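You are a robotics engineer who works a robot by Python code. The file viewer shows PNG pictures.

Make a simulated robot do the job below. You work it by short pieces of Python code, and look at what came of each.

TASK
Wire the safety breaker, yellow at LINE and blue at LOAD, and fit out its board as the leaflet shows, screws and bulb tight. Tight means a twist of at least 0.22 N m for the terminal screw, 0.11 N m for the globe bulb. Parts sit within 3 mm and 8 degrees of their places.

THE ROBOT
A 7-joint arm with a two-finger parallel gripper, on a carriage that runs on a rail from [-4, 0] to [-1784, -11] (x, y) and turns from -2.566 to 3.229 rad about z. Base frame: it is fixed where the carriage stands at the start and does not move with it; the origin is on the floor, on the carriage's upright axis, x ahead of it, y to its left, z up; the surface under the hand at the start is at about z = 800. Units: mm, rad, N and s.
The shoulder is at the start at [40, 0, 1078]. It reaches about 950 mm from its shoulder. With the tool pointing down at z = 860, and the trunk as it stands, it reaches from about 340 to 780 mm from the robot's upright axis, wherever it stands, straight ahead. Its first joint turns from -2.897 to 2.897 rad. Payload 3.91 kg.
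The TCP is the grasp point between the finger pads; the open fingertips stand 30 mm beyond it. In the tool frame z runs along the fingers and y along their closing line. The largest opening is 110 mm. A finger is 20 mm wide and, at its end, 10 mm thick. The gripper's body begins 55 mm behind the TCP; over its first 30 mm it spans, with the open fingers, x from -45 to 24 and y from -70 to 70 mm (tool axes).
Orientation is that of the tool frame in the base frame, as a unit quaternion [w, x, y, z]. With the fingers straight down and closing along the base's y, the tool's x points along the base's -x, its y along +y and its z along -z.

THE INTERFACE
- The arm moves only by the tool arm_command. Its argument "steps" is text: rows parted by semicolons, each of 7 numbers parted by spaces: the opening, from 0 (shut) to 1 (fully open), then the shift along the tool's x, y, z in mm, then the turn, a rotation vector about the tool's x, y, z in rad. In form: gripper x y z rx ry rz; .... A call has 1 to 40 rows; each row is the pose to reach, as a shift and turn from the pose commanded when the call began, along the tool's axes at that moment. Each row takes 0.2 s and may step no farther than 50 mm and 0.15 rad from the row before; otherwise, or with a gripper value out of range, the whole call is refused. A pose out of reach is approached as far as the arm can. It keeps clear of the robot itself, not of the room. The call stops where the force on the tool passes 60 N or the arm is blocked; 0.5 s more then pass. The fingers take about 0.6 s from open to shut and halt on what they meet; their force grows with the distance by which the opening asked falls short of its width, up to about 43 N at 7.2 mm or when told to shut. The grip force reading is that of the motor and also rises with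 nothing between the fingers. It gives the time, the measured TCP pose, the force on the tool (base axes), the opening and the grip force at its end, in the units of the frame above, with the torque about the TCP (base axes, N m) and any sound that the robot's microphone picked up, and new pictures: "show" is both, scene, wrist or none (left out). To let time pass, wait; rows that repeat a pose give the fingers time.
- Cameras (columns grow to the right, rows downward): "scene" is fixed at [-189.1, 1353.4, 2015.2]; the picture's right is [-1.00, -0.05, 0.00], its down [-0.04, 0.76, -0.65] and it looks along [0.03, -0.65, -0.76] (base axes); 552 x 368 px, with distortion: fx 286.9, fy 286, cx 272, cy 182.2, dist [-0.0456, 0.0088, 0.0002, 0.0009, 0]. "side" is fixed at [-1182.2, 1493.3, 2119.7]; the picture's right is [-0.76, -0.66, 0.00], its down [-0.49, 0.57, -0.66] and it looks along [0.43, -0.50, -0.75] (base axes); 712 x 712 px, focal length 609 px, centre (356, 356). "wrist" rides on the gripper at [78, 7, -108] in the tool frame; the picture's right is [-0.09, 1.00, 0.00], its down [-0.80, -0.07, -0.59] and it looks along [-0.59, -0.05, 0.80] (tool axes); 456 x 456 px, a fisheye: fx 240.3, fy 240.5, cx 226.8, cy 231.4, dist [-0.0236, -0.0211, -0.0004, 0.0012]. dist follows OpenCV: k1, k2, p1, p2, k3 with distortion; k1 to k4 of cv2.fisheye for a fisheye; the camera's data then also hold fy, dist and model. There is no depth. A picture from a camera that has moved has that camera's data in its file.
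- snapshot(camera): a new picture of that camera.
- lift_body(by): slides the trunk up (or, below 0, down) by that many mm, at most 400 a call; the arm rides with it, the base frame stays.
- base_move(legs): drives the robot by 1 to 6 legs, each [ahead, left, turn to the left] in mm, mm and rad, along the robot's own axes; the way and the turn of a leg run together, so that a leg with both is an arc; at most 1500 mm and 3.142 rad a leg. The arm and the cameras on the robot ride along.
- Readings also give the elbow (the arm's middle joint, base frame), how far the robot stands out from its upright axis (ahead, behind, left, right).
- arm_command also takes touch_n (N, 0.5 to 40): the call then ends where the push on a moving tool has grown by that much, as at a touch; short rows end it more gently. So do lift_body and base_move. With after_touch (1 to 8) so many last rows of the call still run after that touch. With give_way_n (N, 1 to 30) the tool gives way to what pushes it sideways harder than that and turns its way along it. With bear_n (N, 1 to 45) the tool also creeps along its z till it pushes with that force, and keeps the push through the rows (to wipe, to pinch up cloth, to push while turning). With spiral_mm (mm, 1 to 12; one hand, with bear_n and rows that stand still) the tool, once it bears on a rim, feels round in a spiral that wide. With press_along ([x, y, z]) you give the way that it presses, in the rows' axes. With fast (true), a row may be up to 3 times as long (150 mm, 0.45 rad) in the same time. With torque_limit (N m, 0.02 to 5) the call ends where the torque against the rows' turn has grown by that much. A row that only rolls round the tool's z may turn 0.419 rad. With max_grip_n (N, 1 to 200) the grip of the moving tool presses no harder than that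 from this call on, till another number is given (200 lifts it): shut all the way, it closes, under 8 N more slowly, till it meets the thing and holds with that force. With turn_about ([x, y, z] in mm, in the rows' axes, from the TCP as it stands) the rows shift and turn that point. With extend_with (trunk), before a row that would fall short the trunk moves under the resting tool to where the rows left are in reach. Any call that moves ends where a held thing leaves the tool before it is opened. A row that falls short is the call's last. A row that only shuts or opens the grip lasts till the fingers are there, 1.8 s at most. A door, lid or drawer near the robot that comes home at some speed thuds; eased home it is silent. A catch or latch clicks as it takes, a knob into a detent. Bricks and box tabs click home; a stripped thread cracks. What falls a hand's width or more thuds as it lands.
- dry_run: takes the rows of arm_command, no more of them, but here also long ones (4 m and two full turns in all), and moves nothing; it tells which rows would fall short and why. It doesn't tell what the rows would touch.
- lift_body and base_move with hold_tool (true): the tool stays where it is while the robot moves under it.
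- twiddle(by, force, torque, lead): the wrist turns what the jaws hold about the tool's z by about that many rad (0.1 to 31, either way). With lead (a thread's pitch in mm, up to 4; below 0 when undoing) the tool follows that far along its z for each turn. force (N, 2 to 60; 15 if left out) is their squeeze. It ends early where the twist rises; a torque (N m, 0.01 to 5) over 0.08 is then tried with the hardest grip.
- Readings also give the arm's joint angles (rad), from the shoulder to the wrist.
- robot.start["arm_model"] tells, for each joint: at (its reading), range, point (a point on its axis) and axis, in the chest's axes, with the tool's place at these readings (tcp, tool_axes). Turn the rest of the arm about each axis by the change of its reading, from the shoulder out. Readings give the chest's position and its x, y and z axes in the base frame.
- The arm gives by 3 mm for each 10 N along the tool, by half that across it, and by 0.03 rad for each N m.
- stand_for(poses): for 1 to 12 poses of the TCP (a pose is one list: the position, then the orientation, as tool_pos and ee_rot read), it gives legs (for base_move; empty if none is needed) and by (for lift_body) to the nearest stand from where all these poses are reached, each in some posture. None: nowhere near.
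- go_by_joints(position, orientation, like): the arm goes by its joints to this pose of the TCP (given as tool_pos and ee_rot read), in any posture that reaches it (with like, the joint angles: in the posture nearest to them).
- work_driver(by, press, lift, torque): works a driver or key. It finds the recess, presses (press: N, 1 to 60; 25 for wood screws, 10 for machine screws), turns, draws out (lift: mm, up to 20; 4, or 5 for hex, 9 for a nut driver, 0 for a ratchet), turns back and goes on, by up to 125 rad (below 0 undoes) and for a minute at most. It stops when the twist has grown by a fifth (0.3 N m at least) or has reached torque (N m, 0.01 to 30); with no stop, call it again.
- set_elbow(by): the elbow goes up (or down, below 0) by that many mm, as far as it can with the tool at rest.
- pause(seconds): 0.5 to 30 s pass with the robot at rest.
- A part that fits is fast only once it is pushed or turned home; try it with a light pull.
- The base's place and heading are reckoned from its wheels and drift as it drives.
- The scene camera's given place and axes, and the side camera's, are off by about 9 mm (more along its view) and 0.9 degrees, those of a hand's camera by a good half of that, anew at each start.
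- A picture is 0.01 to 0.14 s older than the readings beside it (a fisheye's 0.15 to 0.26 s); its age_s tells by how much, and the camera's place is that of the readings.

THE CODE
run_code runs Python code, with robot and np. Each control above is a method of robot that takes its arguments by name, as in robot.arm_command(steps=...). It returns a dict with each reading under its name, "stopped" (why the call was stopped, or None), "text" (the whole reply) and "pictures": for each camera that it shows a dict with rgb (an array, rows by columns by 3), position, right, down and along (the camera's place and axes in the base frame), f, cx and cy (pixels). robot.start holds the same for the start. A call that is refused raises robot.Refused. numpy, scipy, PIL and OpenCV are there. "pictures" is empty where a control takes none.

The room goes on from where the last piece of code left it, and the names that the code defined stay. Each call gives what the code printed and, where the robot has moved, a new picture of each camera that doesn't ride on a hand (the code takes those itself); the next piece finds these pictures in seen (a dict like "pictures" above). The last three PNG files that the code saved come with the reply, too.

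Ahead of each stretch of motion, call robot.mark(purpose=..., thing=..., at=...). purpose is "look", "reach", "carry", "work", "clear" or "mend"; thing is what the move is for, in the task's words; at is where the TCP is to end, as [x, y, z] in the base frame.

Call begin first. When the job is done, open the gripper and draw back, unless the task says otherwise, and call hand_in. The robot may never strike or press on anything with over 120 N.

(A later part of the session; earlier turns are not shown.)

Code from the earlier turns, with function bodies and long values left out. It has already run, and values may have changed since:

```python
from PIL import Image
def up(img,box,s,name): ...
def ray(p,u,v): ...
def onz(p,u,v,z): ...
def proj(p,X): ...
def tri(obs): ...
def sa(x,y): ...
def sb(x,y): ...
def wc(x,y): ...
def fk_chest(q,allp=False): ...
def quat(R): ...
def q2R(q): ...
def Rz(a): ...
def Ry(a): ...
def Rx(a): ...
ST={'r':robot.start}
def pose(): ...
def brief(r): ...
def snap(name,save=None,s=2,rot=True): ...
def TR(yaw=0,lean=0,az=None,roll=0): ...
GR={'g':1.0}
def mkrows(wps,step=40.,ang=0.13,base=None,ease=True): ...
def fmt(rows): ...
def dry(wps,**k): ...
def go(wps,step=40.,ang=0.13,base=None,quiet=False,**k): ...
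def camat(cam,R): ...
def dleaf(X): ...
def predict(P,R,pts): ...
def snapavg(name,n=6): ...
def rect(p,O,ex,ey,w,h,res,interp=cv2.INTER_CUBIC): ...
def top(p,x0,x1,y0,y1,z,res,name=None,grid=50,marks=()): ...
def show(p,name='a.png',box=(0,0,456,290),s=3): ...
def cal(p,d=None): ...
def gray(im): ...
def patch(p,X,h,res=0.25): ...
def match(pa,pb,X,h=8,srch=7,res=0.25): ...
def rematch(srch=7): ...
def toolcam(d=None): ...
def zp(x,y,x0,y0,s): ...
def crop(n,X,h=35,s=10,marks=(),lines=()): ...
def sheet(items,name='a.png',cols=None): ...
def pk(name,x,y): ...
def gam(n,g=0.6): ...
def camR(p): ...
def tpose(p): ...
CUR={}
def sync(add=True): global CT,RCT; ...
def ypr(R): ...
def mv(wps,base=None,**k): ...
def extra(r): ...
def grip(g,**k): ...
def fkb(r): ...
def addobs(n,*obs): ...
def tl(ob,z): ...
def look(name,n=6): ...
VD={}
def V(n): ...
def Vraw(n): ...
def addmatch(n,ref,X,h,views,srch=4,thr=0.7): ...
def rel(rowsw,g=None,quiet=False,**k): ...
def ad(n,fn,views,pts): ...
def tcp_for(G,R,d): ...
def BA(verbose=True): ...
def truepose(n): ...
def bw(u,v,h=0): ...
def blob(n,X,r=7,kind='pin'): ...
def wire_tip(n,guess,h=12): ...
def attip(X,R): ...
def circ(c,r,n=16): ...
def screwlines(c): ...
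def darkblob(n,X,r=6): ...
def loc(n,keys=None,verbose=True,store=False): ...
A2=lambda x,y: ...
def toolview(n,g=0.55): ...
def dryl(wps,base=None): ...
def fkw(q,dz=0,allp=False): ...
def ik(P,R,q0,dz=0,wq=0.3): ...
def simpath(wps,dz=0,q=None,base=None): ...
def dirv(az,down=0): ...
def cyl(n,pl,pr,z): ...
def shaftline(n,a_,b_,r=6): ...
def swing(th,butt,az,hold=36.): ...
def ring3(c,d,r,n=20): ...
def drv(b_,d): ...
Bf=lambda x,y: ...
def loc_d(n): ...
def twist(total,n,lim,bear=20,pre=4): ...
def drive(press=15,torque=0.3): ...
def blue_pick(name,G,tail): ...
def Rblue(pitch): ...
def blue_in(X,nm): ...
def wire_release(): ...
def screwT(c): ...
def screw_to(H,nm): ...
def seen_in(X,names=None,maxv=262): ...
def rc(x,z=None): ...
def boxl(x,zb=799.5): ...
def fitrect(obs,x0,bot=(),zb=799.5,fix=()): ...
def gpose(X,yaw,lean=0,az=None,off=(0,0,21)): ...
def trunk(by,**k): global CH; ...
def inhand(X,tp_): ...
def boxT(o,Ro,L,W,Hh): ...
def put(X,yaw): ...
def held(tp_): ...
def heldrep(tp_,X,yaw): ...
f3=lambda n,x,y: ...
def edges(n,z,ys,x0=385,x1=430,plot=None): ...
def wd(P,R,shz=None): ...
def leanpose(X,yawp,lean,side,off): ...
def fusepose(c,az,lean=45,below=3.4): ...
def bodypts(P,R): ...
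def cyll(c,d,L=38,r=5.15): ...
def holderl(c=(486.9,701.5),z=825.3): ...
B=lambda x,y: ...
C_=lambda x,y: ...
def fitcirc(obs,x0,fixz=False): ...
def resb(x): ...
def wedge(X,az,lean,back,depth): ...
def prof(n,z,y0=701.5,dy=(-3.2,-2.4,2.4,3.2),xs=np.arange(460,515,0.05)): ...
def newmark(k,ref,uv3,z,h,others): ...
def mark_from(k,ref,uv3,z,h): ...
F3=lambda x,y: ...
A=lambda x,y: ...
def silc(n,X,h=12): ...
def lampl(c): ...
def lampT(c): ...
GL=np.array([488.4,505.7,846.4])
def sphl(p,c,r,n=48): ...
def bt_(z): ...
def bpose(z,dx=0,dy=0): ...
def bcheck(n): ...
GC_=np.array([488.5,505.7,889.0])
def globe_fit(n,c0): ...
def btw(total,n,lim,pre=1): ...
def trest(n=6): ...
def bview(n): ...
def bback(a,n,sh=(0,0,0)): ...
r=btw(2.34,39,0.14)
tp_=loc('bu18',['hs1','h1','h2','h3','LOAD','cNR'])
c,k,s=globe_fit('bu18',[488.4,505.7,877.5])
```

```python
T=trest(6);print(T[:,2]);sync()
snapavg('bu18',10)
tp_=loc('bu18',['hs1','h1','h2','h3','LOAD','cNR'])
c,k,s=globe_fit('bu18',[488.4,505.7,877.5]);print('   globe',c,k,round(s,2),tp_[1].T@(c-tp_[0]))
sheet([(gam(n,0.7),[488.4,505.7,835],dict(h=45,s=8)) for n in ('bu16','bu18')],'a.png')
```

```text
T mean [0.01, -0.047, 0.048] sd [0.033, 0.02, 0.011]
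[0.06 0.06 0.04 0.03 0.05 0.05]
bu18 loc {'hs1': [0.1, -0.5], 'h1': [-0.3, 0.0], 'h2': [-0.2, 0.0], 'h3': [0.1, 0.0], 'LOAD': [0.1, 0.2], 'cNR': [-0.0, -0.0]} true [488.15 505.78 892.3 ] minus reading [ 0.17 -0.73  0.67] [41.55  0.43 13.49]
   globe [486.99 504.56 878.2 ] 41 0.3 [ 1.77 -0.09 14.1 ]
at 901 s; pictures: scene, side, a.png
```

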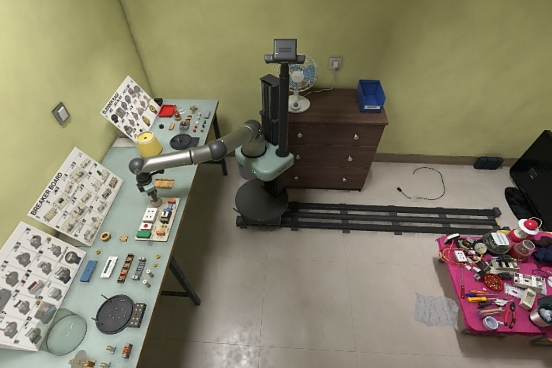

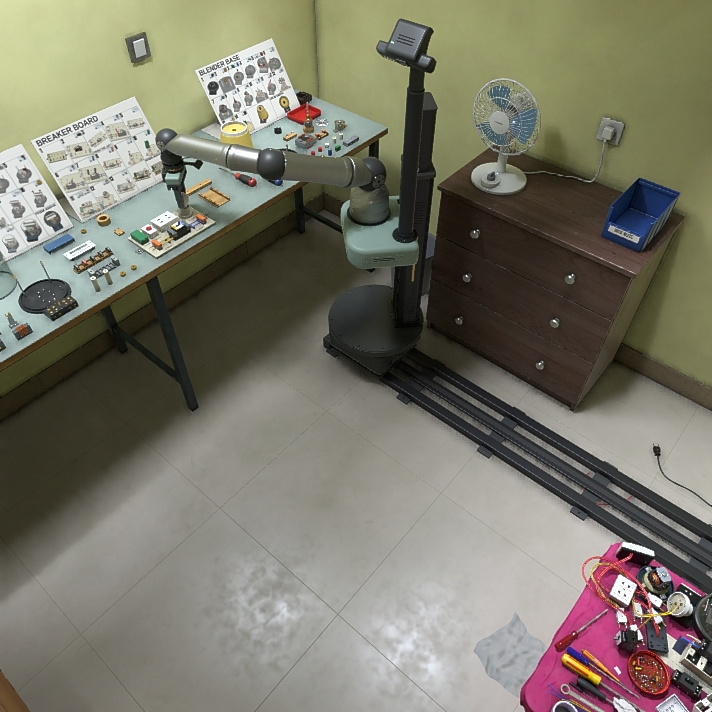

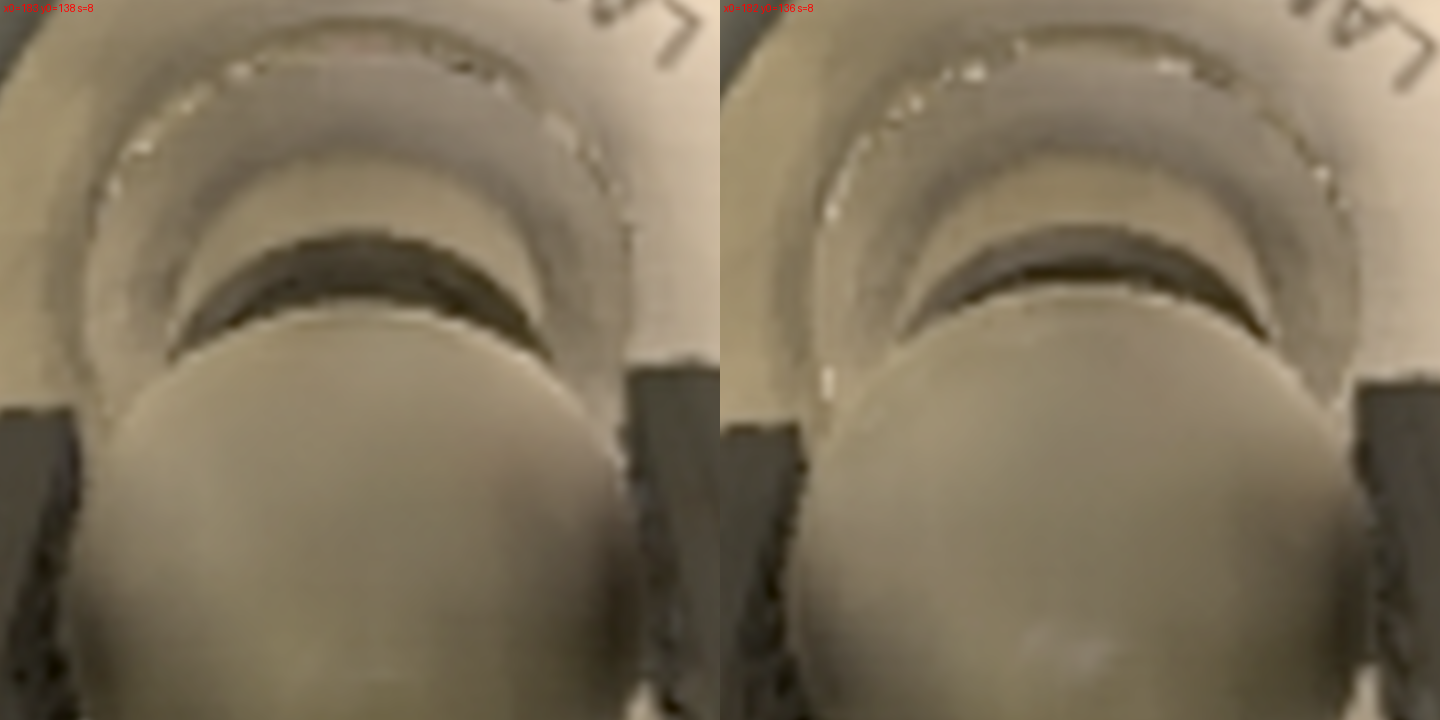

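```python
P,R=CUR['p'];s=list(R.T@np.array([0.3,0.0,0.8]));a=1.6;n=5
rows=[[0.47,*s,0,0,0],[0.5,*s,0,0,0]]+[[0.5,*s,0,0,-a*(i+1)/n] for i in range(n)]+[[0.46,*s,0,0,-a],[0.3,*s,0,0,-a]]
r=robot.arm_command(steps=fmt(rows),max_grip_n=28);ST['r']=r;sync();print(r['text'][:260])
snapavg('bu19',10)
tp_=loc('bu19',['hs1','h1','h2','h3','LOAD','cNR','cFR'])
c,k,s=globe_fit('bu19',[488.4,505.7,877.5]);print('   globe',c,k,round(s,2),tp_[1].T@(c-tp_[0]))
def btw(total,n,lim,pre=1,lead=0):
    rows=[[0.3,0,0,0,0,0,0]]*pre+[[0.3,0,0,total*(i+1)/n*lead/6.283,0,0,total*(i+1)/n] for i in range(n)]
    y0=ypr(sync(False)[1])[0]
    r=robot.arm_command(steps=fmt(rows),torque_limit=lim);ST['r']=r;P,R=sync()
    print('t',r['clock'],'P',P,'rolled %.3f'%np.radians((y0-ypr(R)[0]+180)%360-180),'F',r['wrist_force'],'T',r['torque'],'w',r['gripper_width'],r['finger_force'],'j7',r['joint angles'][6]);extra(r);return r
r=btw(1.5,39,0.15)
```

```text
clock: 903.9
tool_pos: [488.2, 504.4, 890.8]
ee_rot: [-0.001, 0.918, -0.397, 0.003]
wrist_force: [0.6, 0.4, 0.5]
mean force: [-0.21, -0.39, -0.15]
torque: [0.02, -0.01, -0.02]
gripper_width: 43.0
finger_force: 20.0
joint angles: [-0.431, 1.087, -1.143, 1.037, 
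bu19 loc {'cNR': [0.2, -0.4], 'cFR': [-0.1, 0.3]} true [488.73 506.07 891.98] minus reading [ 0.12  0.05 -0.29] [133.24   0.38 -18.89]
   globe [489.27 505.79 878.61] 45 0.42 [ 0.5  -0.16 13.37]
t 913.4 P [488.02 504.67 892.26] rolled 1.497 F [0.4, -0.2, 0.0] T [-0.01, 0.01, 0.07] w 42.7 25.4 j7 2.63
at 913 s; pictures: scene, side
```

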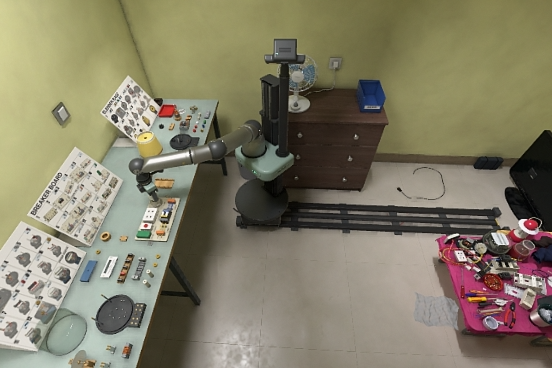

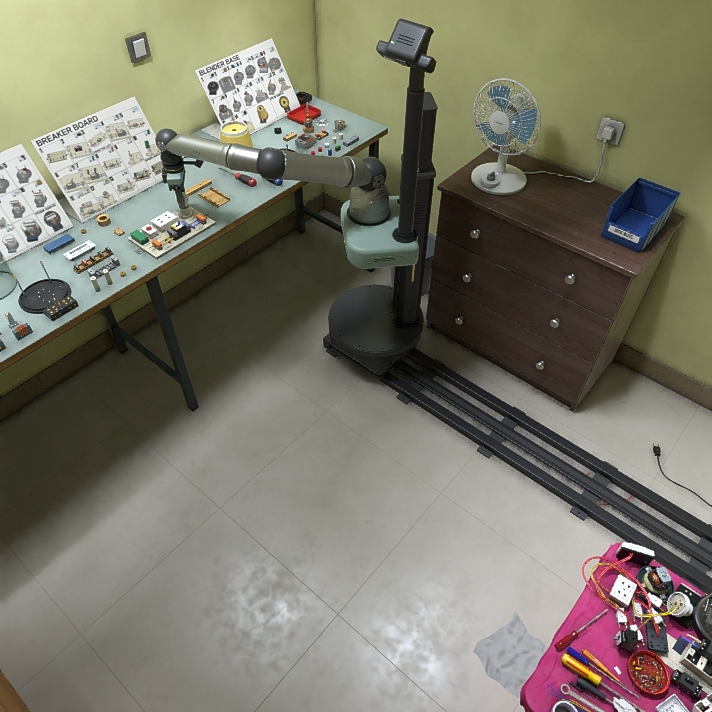

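```python
T=trest(8);print(T[:,2]);sync()
snapavg('bu20',10)
tp_=loc('bu20',['hs1','h1','h2','h3','LOAD','cNR'])
c,k,s=globe_fit('bu20',[488.4,505.7,877.5]);print('   globe',c,k,round(s,2),tp_[1].T@(c-tp_[0]))
sheet([(gam(n,0.7),[488.4,505.7,835],dict(h=45,s=8)) for n in ('bu18','bu20')],'a.png')
sd=robot.snapshot(camera='side')['pictures']['side'];Image.fromarray(sd['rgb'][175:245,140:220]).resize((1280,1120),Image.LANCZOS).save('b.png')
```

```text
T mean [-0.001, -0.002, 0.01] sd [0.02, 0.025, 0.022]
[ 0.04  0.01  0.01  0.02  0.04  0.   -0.02 -0.02]
bu20 loc {'hs1': [0.3, -0.4], 'h1': [-0.1, -0.1], 'h2': [-0.0, 0.1], 'h3': [0.1, 0.0], 'LOAD': [-0.1, 0.3], 'cNR': [-0.1, -0.0]} true [488.23 505.07 891.62] minus reading [ 0.16  0.43 -0.65] [ 47.4    0.26 -16.4 ]
   globe [487.45 504.12 878.79] 41 0.44 [ 1.25 -0.02 12.83]
at 917 s; pictures: scene, side, a.png, b.png
```

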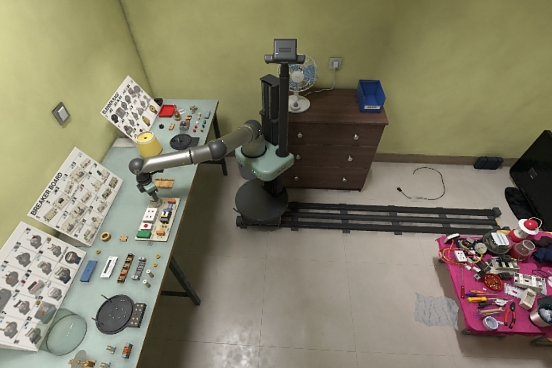

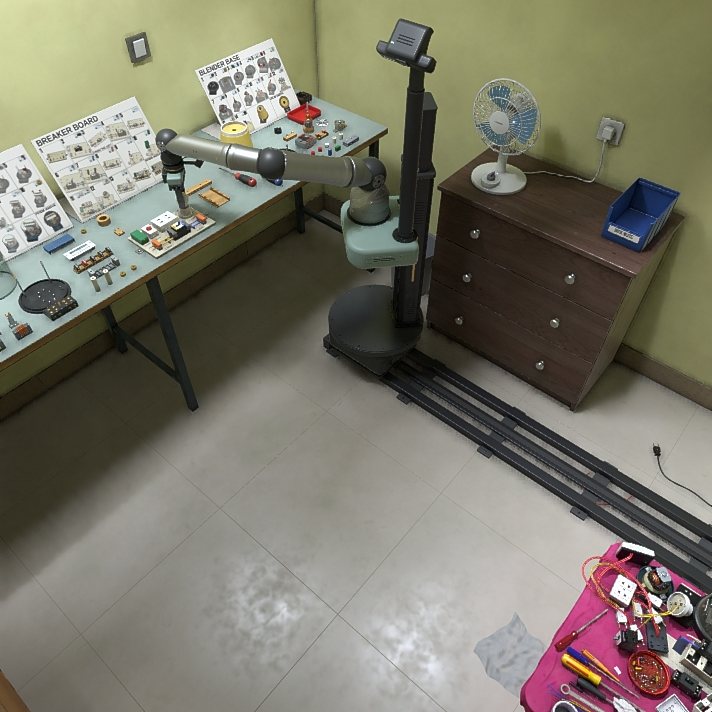

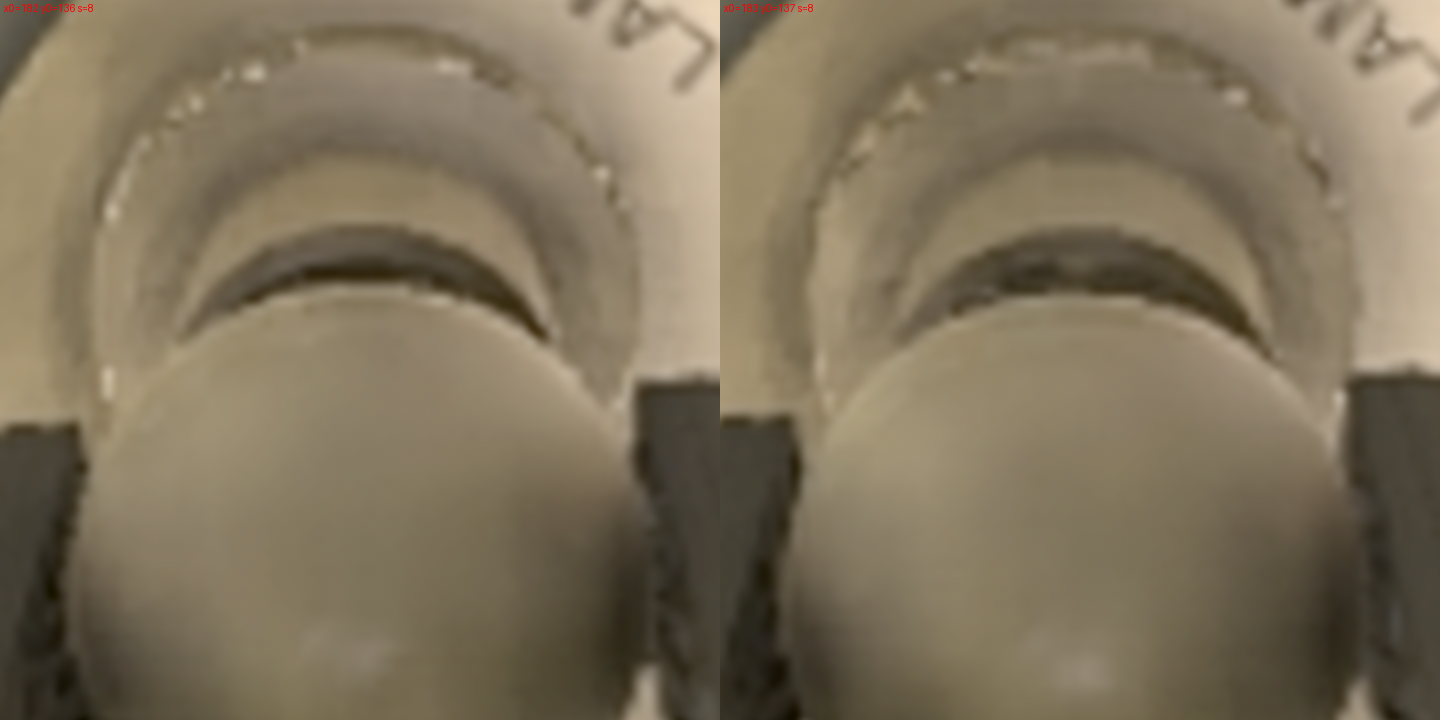

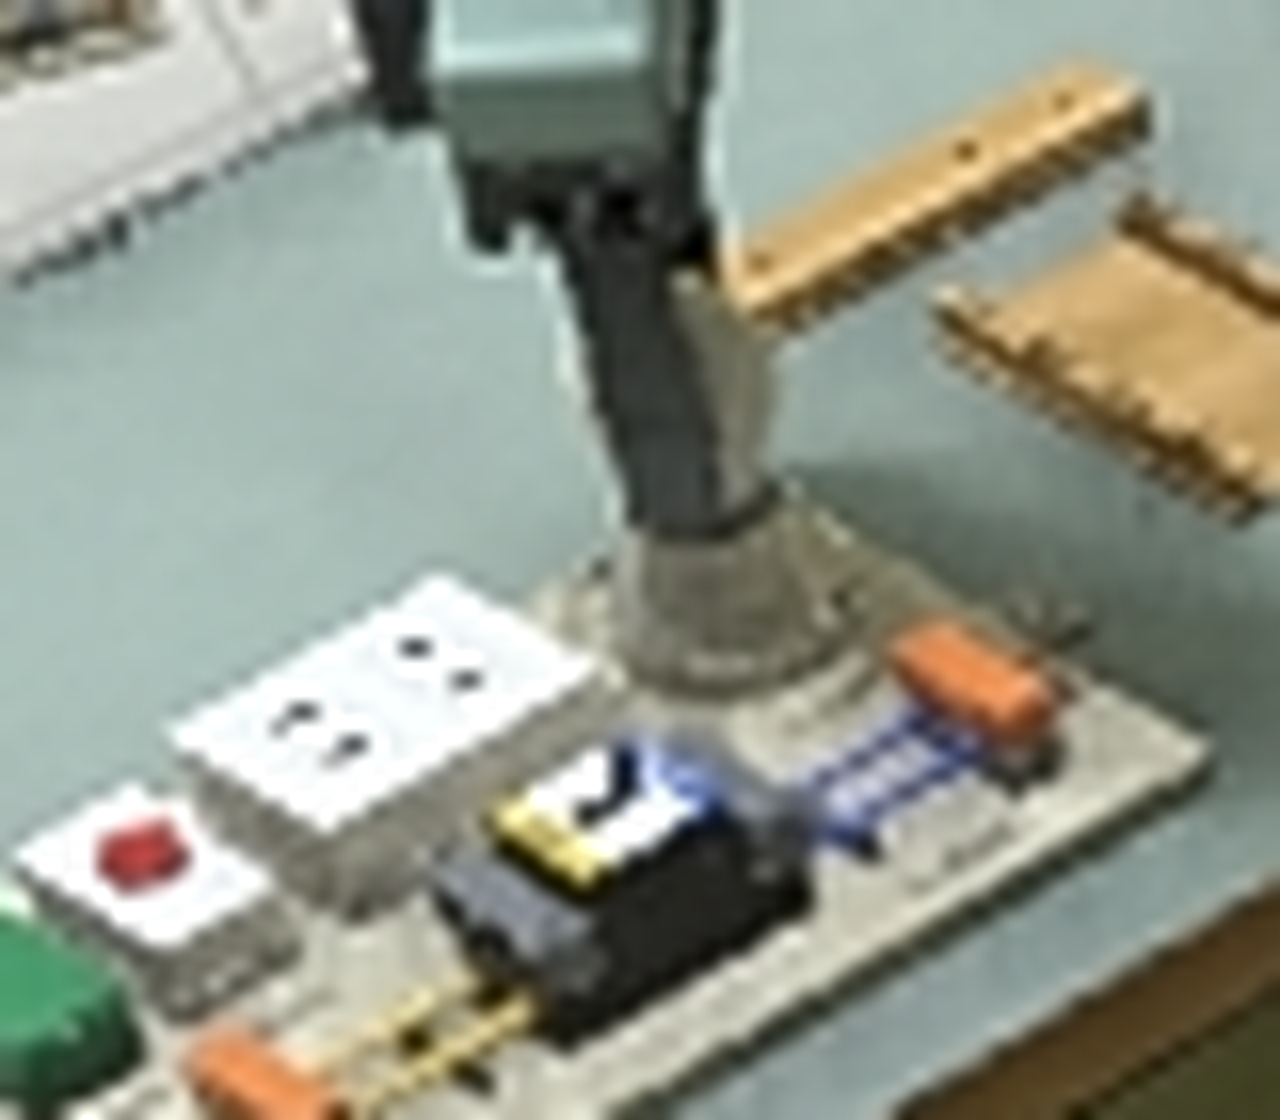

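```python
P,R=CUR['p'];s=list(R.T@np.array([0.1,0.4,0.0]));a=2.4;n=7
rows=[[0.47,*s,0,0,0],[0.5,*s,0,0,0]]+[[0.5,*s,0,0,-a*(i+1)/n] for i in range(n)]+[[0.46,*s,0,0,-a],[0.3,*s,0,0,-a]]
r=robot.arm_command(steps=fmt(rows));ST['r']=r;sync();print(r['clock'],r['wrist_force'],r['torque'],r['finger_force']);extra(r)
def btw2(incs,lim,pre=2):
    rows=[[0.3,0,0,0,0,0,0]]*pre+[[0.3,0,0,0,0,0,x] for x in np.cumsum(incs)]
    y0=ypr(sync(False)[1])[0]
    r=robot.arm_command(steps=fmt(rows),torque_limit=lim);ST['r']=r;P,R=sync()
    print('t',r['clock'],'P',P,'rolled %.3f'%np.radians((y0-ypr(R)[0]+180)%360-180),'F',r['wrist_force'],'T',r['torque'],'w',r['gripper_width'],r['finger_force'],'j7',r['joint angles'][6]);extra(r);return r
incs=np.linspace(0.07,0.18,19);print(incs.sum())
r=btw2(incs,0.15)
```

```text
921.1 [0.8, -0.6, 0.2] [0.01, -0.02, -0.04] 25.5
  > mean force: [0.14, -0.12, 0.04]
2.3750000000000004
t 926.1 P [488.58 505.27 891.1 ] rolled 2.374 F [-0.1, -1.3, 0.7] T [-0.09, -0.02, 0.08] w 42.2 24.7 j7 2.609
at 926 s; pictures: scene, side
```

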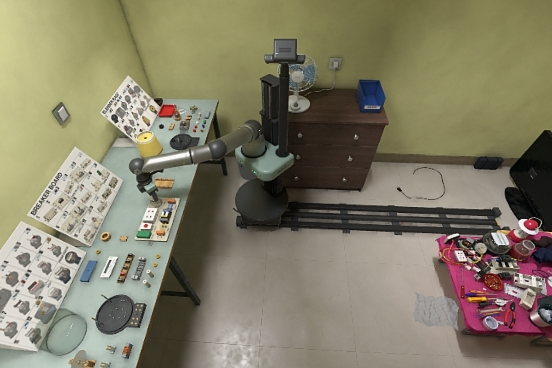

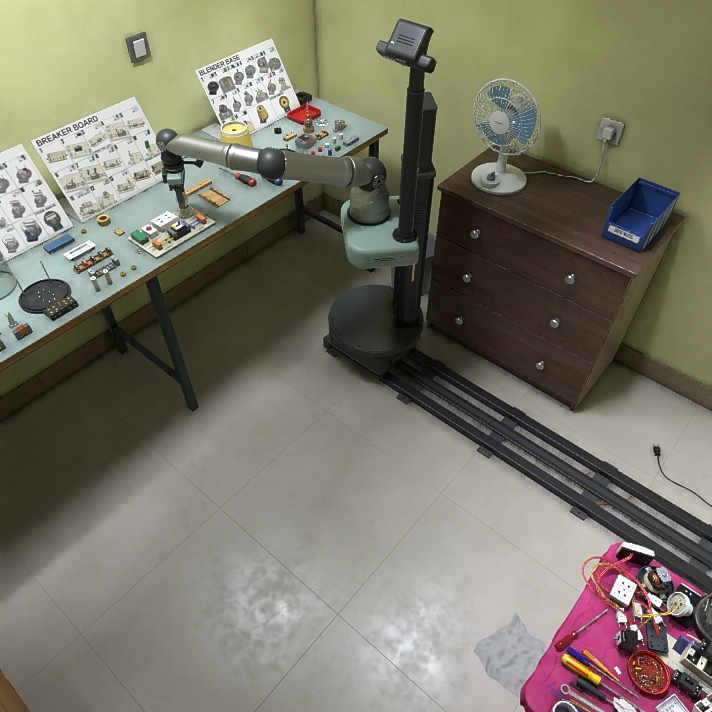

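```python
def favg(cam,n=16):
    return np.mean([robot.snapshot(camera=cam)['pictures'][cam]['rgb'].astype(np.float32) for i in range(n)],0)
SD1=favg('side');SC1=favg('scene');sd2=robot.snapshot(camera='side')['pictures']['side']
def cr_(a,box,s):
    x0,y0,x1,y1=box;return Image.fromarray(np.clip(a[y0:y1,x0:x1],0,255).astype(np.uint8)).resize(((x1-x0)*s,(y1-y0)*s),Image.NEAREST)
box=(172,200,200,224)
o=Image.new('RGB',(1400,1200))
o.paste(cr_(sd['rgb'],box,25),(0,0));o.paste(cr_(sd2['rgb'],box,25),(700,0));o.paste(cr_(SD1,box,25),(0,600));o.paste(cr_(128+3*(sd['rgb'].astype(float)-SD1),box,25),(700,600));o.save('a.png')
snapavg('bu21',12)
tp_=loc('bu21',['hs1','h1','h2','h3','LOAD','cNR'])
c,k,s=globe_fit('bu21',[488.4,505.7,877.5]);print('   globe',c,k,round(s,2),tp_[1].T@(c-tp_[0]))
sheet([(gam(n,0.7),[488.4,505.7,835],dict(h=45,s=8)) for n in ('bu20','bu21')],'b.png')
```

```text
bu21 loc {'h2': [2.1, -0.1], 'h3': [-0.2, 0.3]} true [490.13 507.89 889.78] minus reading [ 1.55  2.62 -1.32] [48.57  0.48 32.3 ]
   globe [490.53 507.79 876.09] 41 0.37 [-0.08 -0.34 13.69]
at 926 s; pictures: a.png, b.png
```

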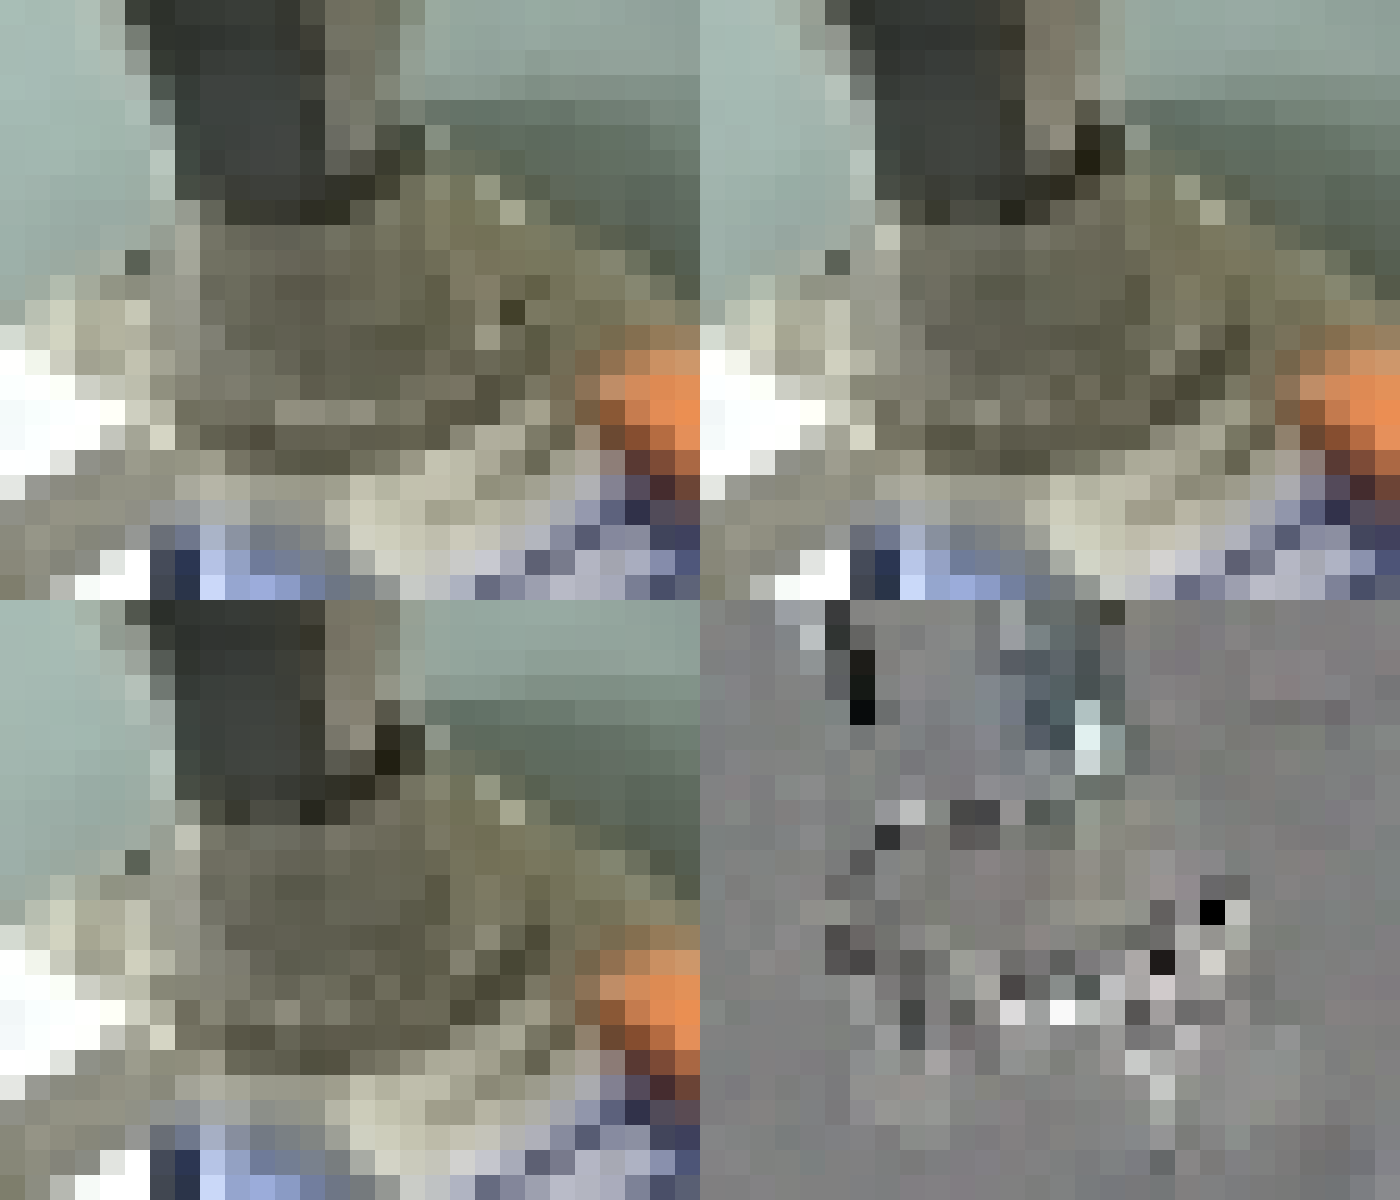

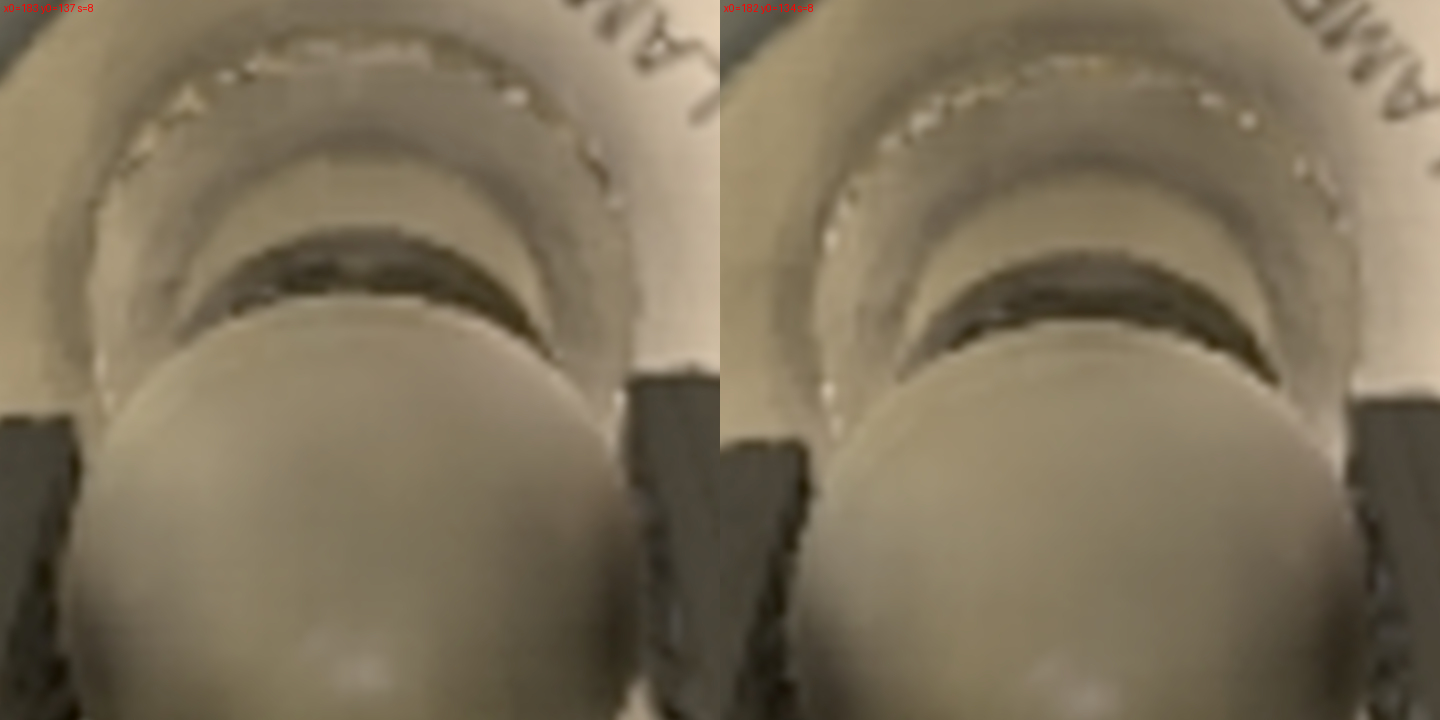

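```python
VD['bu21']=np.zeros(6);sync()
a=1.3;n=4;s=[0,0,0]
rows=[[0.47,*s,0,0,0],[0.5,*s,0,0,0]]+[[0.5,*s,0,0,-a*(i+1)/n] for i in range(n)]+[[0.46,*s,0,0,-a],[0.3,*s,0,0,-a]]
r=robot.arm_command(steps=fmt(rows));ST['r']=r;sync();print(r['clock'],r['wrist_force'],r['torque'],r['finger_force']);extra(r)
def btw3(total,n,lim,bear,pre=5):
    rows=[[0.3,0,0,0,0,0,0]]*pre+[[0.3,0,0,0,0,0,total*(i+1)/n] for i in range(n)]
    y0=ypr(sync(False)[1])[0]
    r=robot.arm_command(steps=fmt(rows),torque_limit=lim,bear_n=bear);ST['r']=r;P,R=sync()
    print('t',r['clock'],'P',P,'rolled %.3f'%np.radians((y0-ypr(R)[0]+180)%360-180),'F',r['wrist_force'],'T',r['torque'],'w',r['gripper_width'],r['finger_force'],'j7',r['joint angles'][6]);extra(r);return r
r=btw3(1.2,30,0.16,14)
```

```text
929.0 [-0.5, -0.4, 0.4] [0.03, -0.02, 0.0] 16.3
  > mean force: [-0.62, -0.03, 0.27]
t 931.6 P [489.96 504.68 890.11] rolled 0.109 F [-2.6, -2.5, 1.3] T [-0.05, 0.1, -0.05] w 42.3 24.9 j7 1.456
  STOP: stopped in row 9: the torque grew by the amount asked; the commanded pose is now the measured one
  > stopped in row 9: the torque grew by the amount asked; the commanded pose is now the measured one
at 932 s; pictures: scene, side
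```

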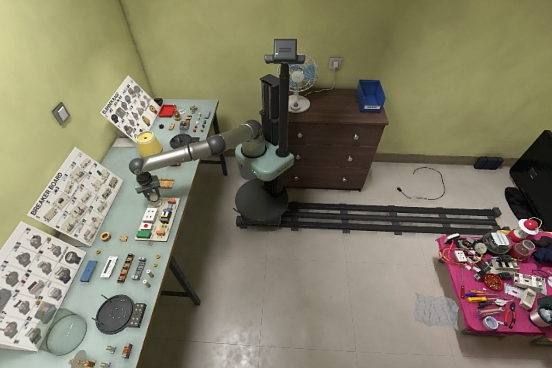

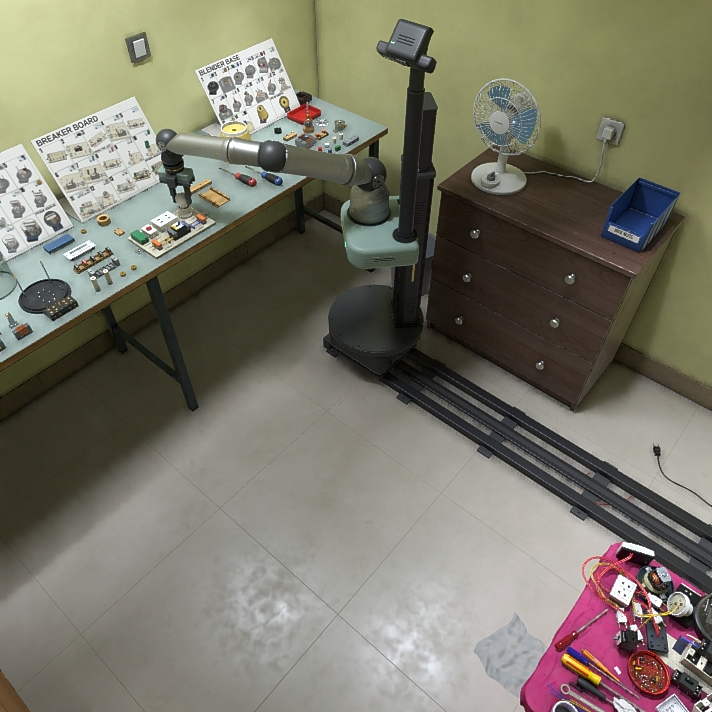

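```python
T=trest(4);r=robot.pause(seconds=0.5);print(r['mean force']);sync()
SD2=favg('side')
snapavg('bu22',12)
tp_=loc('bu22',['h1','h2','h3','LOAD','cNR','cFR'])
c,k,s=globe_fit('bu22',[488.4,505.7,877.5]);print('   globe',c,k,round(s,2),tp_[1].T@(c-tp_[0]))
q=gam('bu22',0.75)
sheet([(q,GC_-[0,0,22],dict(h=65,s=10,lines=[sphl(q,c,22.3),circ(GL,18,32),circ(GL-[0,0,22.2],28,32)])),],'a.png')
```

```text
T mean [-0.062, 0.11, -0.042] sd [0.036, 0.012, 0.018]
[-2.64, -2.07, 2.19]
bu22 loc {'h1': [1.0, -0.4], 'LOAD': [0.1, 0.0], 'cNR': [-0.0, 0.0], 'cFR': [-0.6, 0.6]} true [488.68 505.38 890.83] minus reading [-1.3   0.72  0.71] [116.99   0.36  28.4 ]
   globe [488.8  505.96 877.3 ] 40 0.31 [-0.46 -0.29 13.53]
at 934 s; pictures: scene, side, a.png
```

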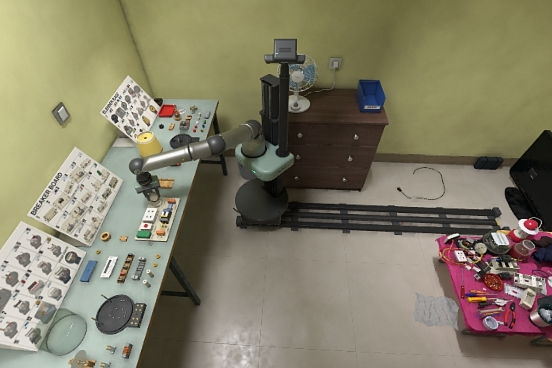

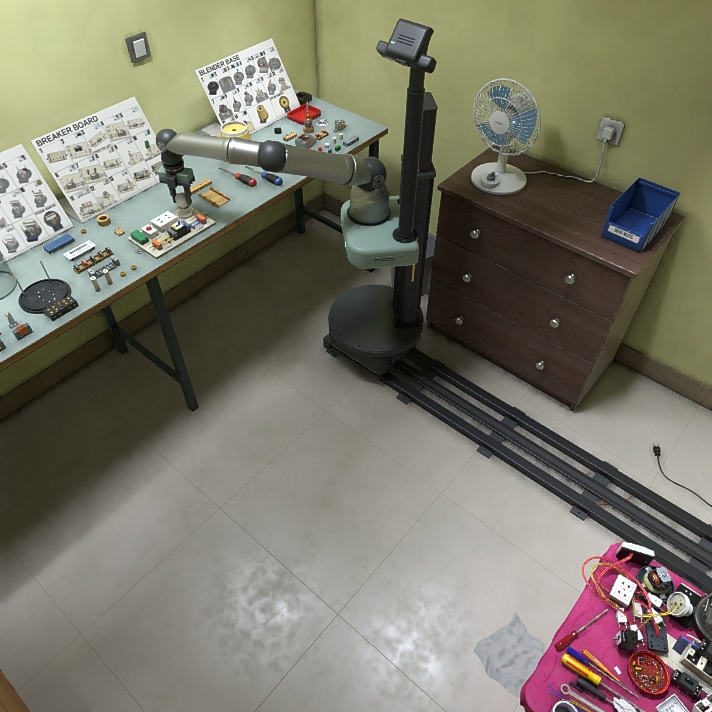

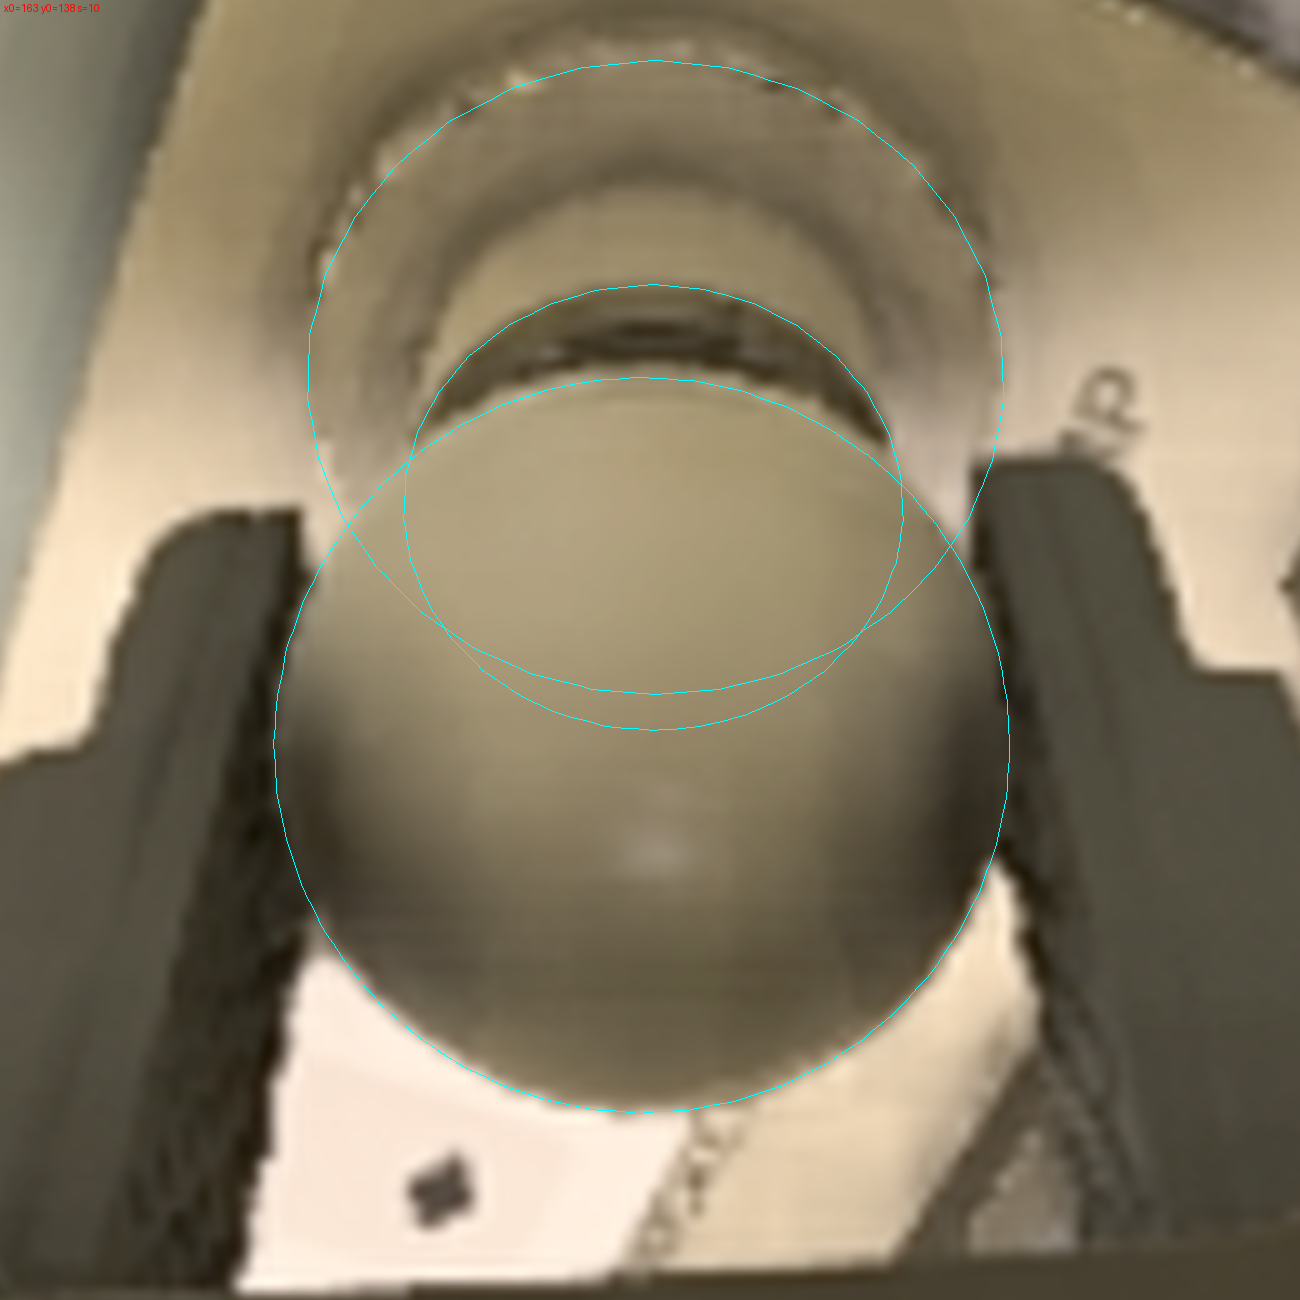

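```python
r=btw3(0.6,24,0.22,14)
SD3=favg('side')
o=Image.new('RGB',(1400,1200))
o.paste(cr_(SD2,box,25),(0,0));o.paste(cr_(SD3,box,25),(700,0));o.paste(cr_(128+3*(SD1-SD2),box,25),(0,600));o.paste(cr_(128+3*(SD3-SD2),box,25),(700,600));o.save('a.png')
```

```text
t 941.8 P [487.7  505.56 889.68] rolled 0.592 F [-2.7, -2.4, 12.4] T [-0.11, 0.14, 0.13] w 42.3 25.2 j7 2.023
at 942 s; pictures: scene, side, a.png
```

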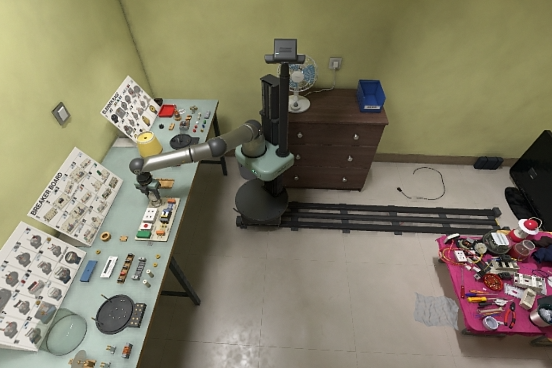

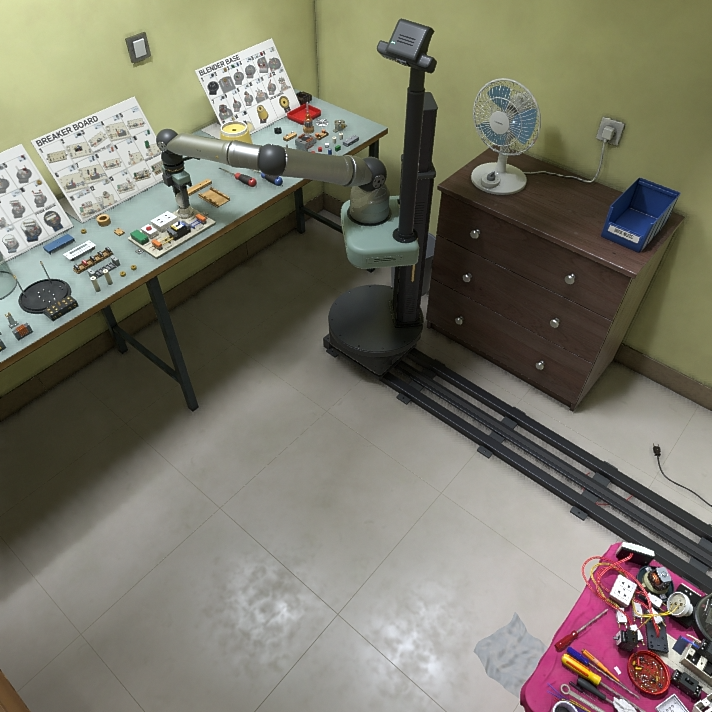

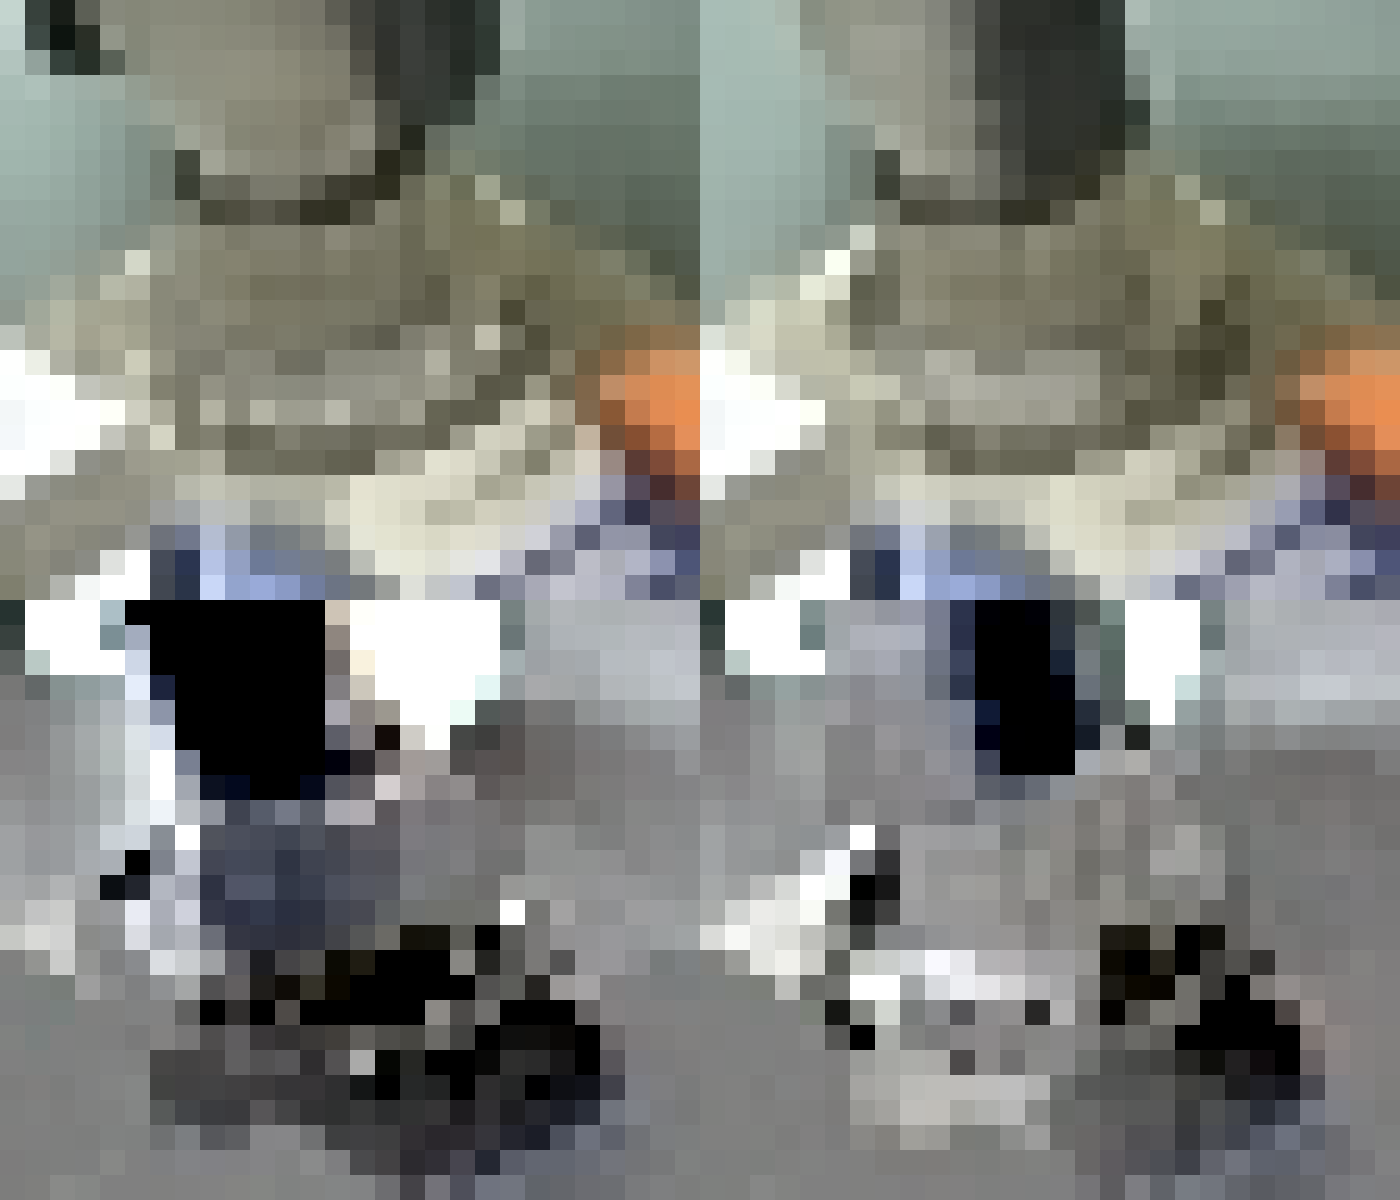

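```python
T=trest(3);b0=float(T[:,2].mean());P,R=sync();s=R.T@np.array([-0.6,-0.5,0])
rows=[[0.3,*(s*min(1,(i+1)/3)),0,0,0] for i in range(5)]+[[0.3,*s,0,0,0.4*(i+1)/14] for i in range(14)]
y0=ypr(R)[0]
r=robot.arm_command(steps=fmt(rows),torque_limit=round(0.25-b0,3),bear_n=24,max_grip_n=36);ST['r']=r;P,R=sync()
print('t',r['clock'],'P',P,'rolled %.3f'%np.radians((y0-ypr(R)[0]+180)%360-180),'F',r['wrist_force'],'T',r['torque'],'w',r['gripper_width'],r['finger_force'],'j7',r['joint angles'][6]);extra(r)
T=trest(4);print(T[:,2])
```

```text
T mean [-0.047, 0.1, 0.113] sd [0.005, 0.014, 0.031]
t 947.4 P [488.71 506.08 890.37] rolled 0.197 F [-2.2, -2.2, 0.8] T [-0.1, 0.07, -0.06] w 41.9 33.5 j7 2.213
  STOP: stopped in row 13: the torque grew by the amount asked; the commanded pose is now the measured one
  > stopped in row 13: the torque grew by the amount asked; the commanded pose is now the measured one
T mean [-0.065, 0.092, -0.065] sd [0.005, 0.011, 0.015]
[-0.08 -0.07 -0.07 -0.04]
at 949 s; pictures: scene, side
```

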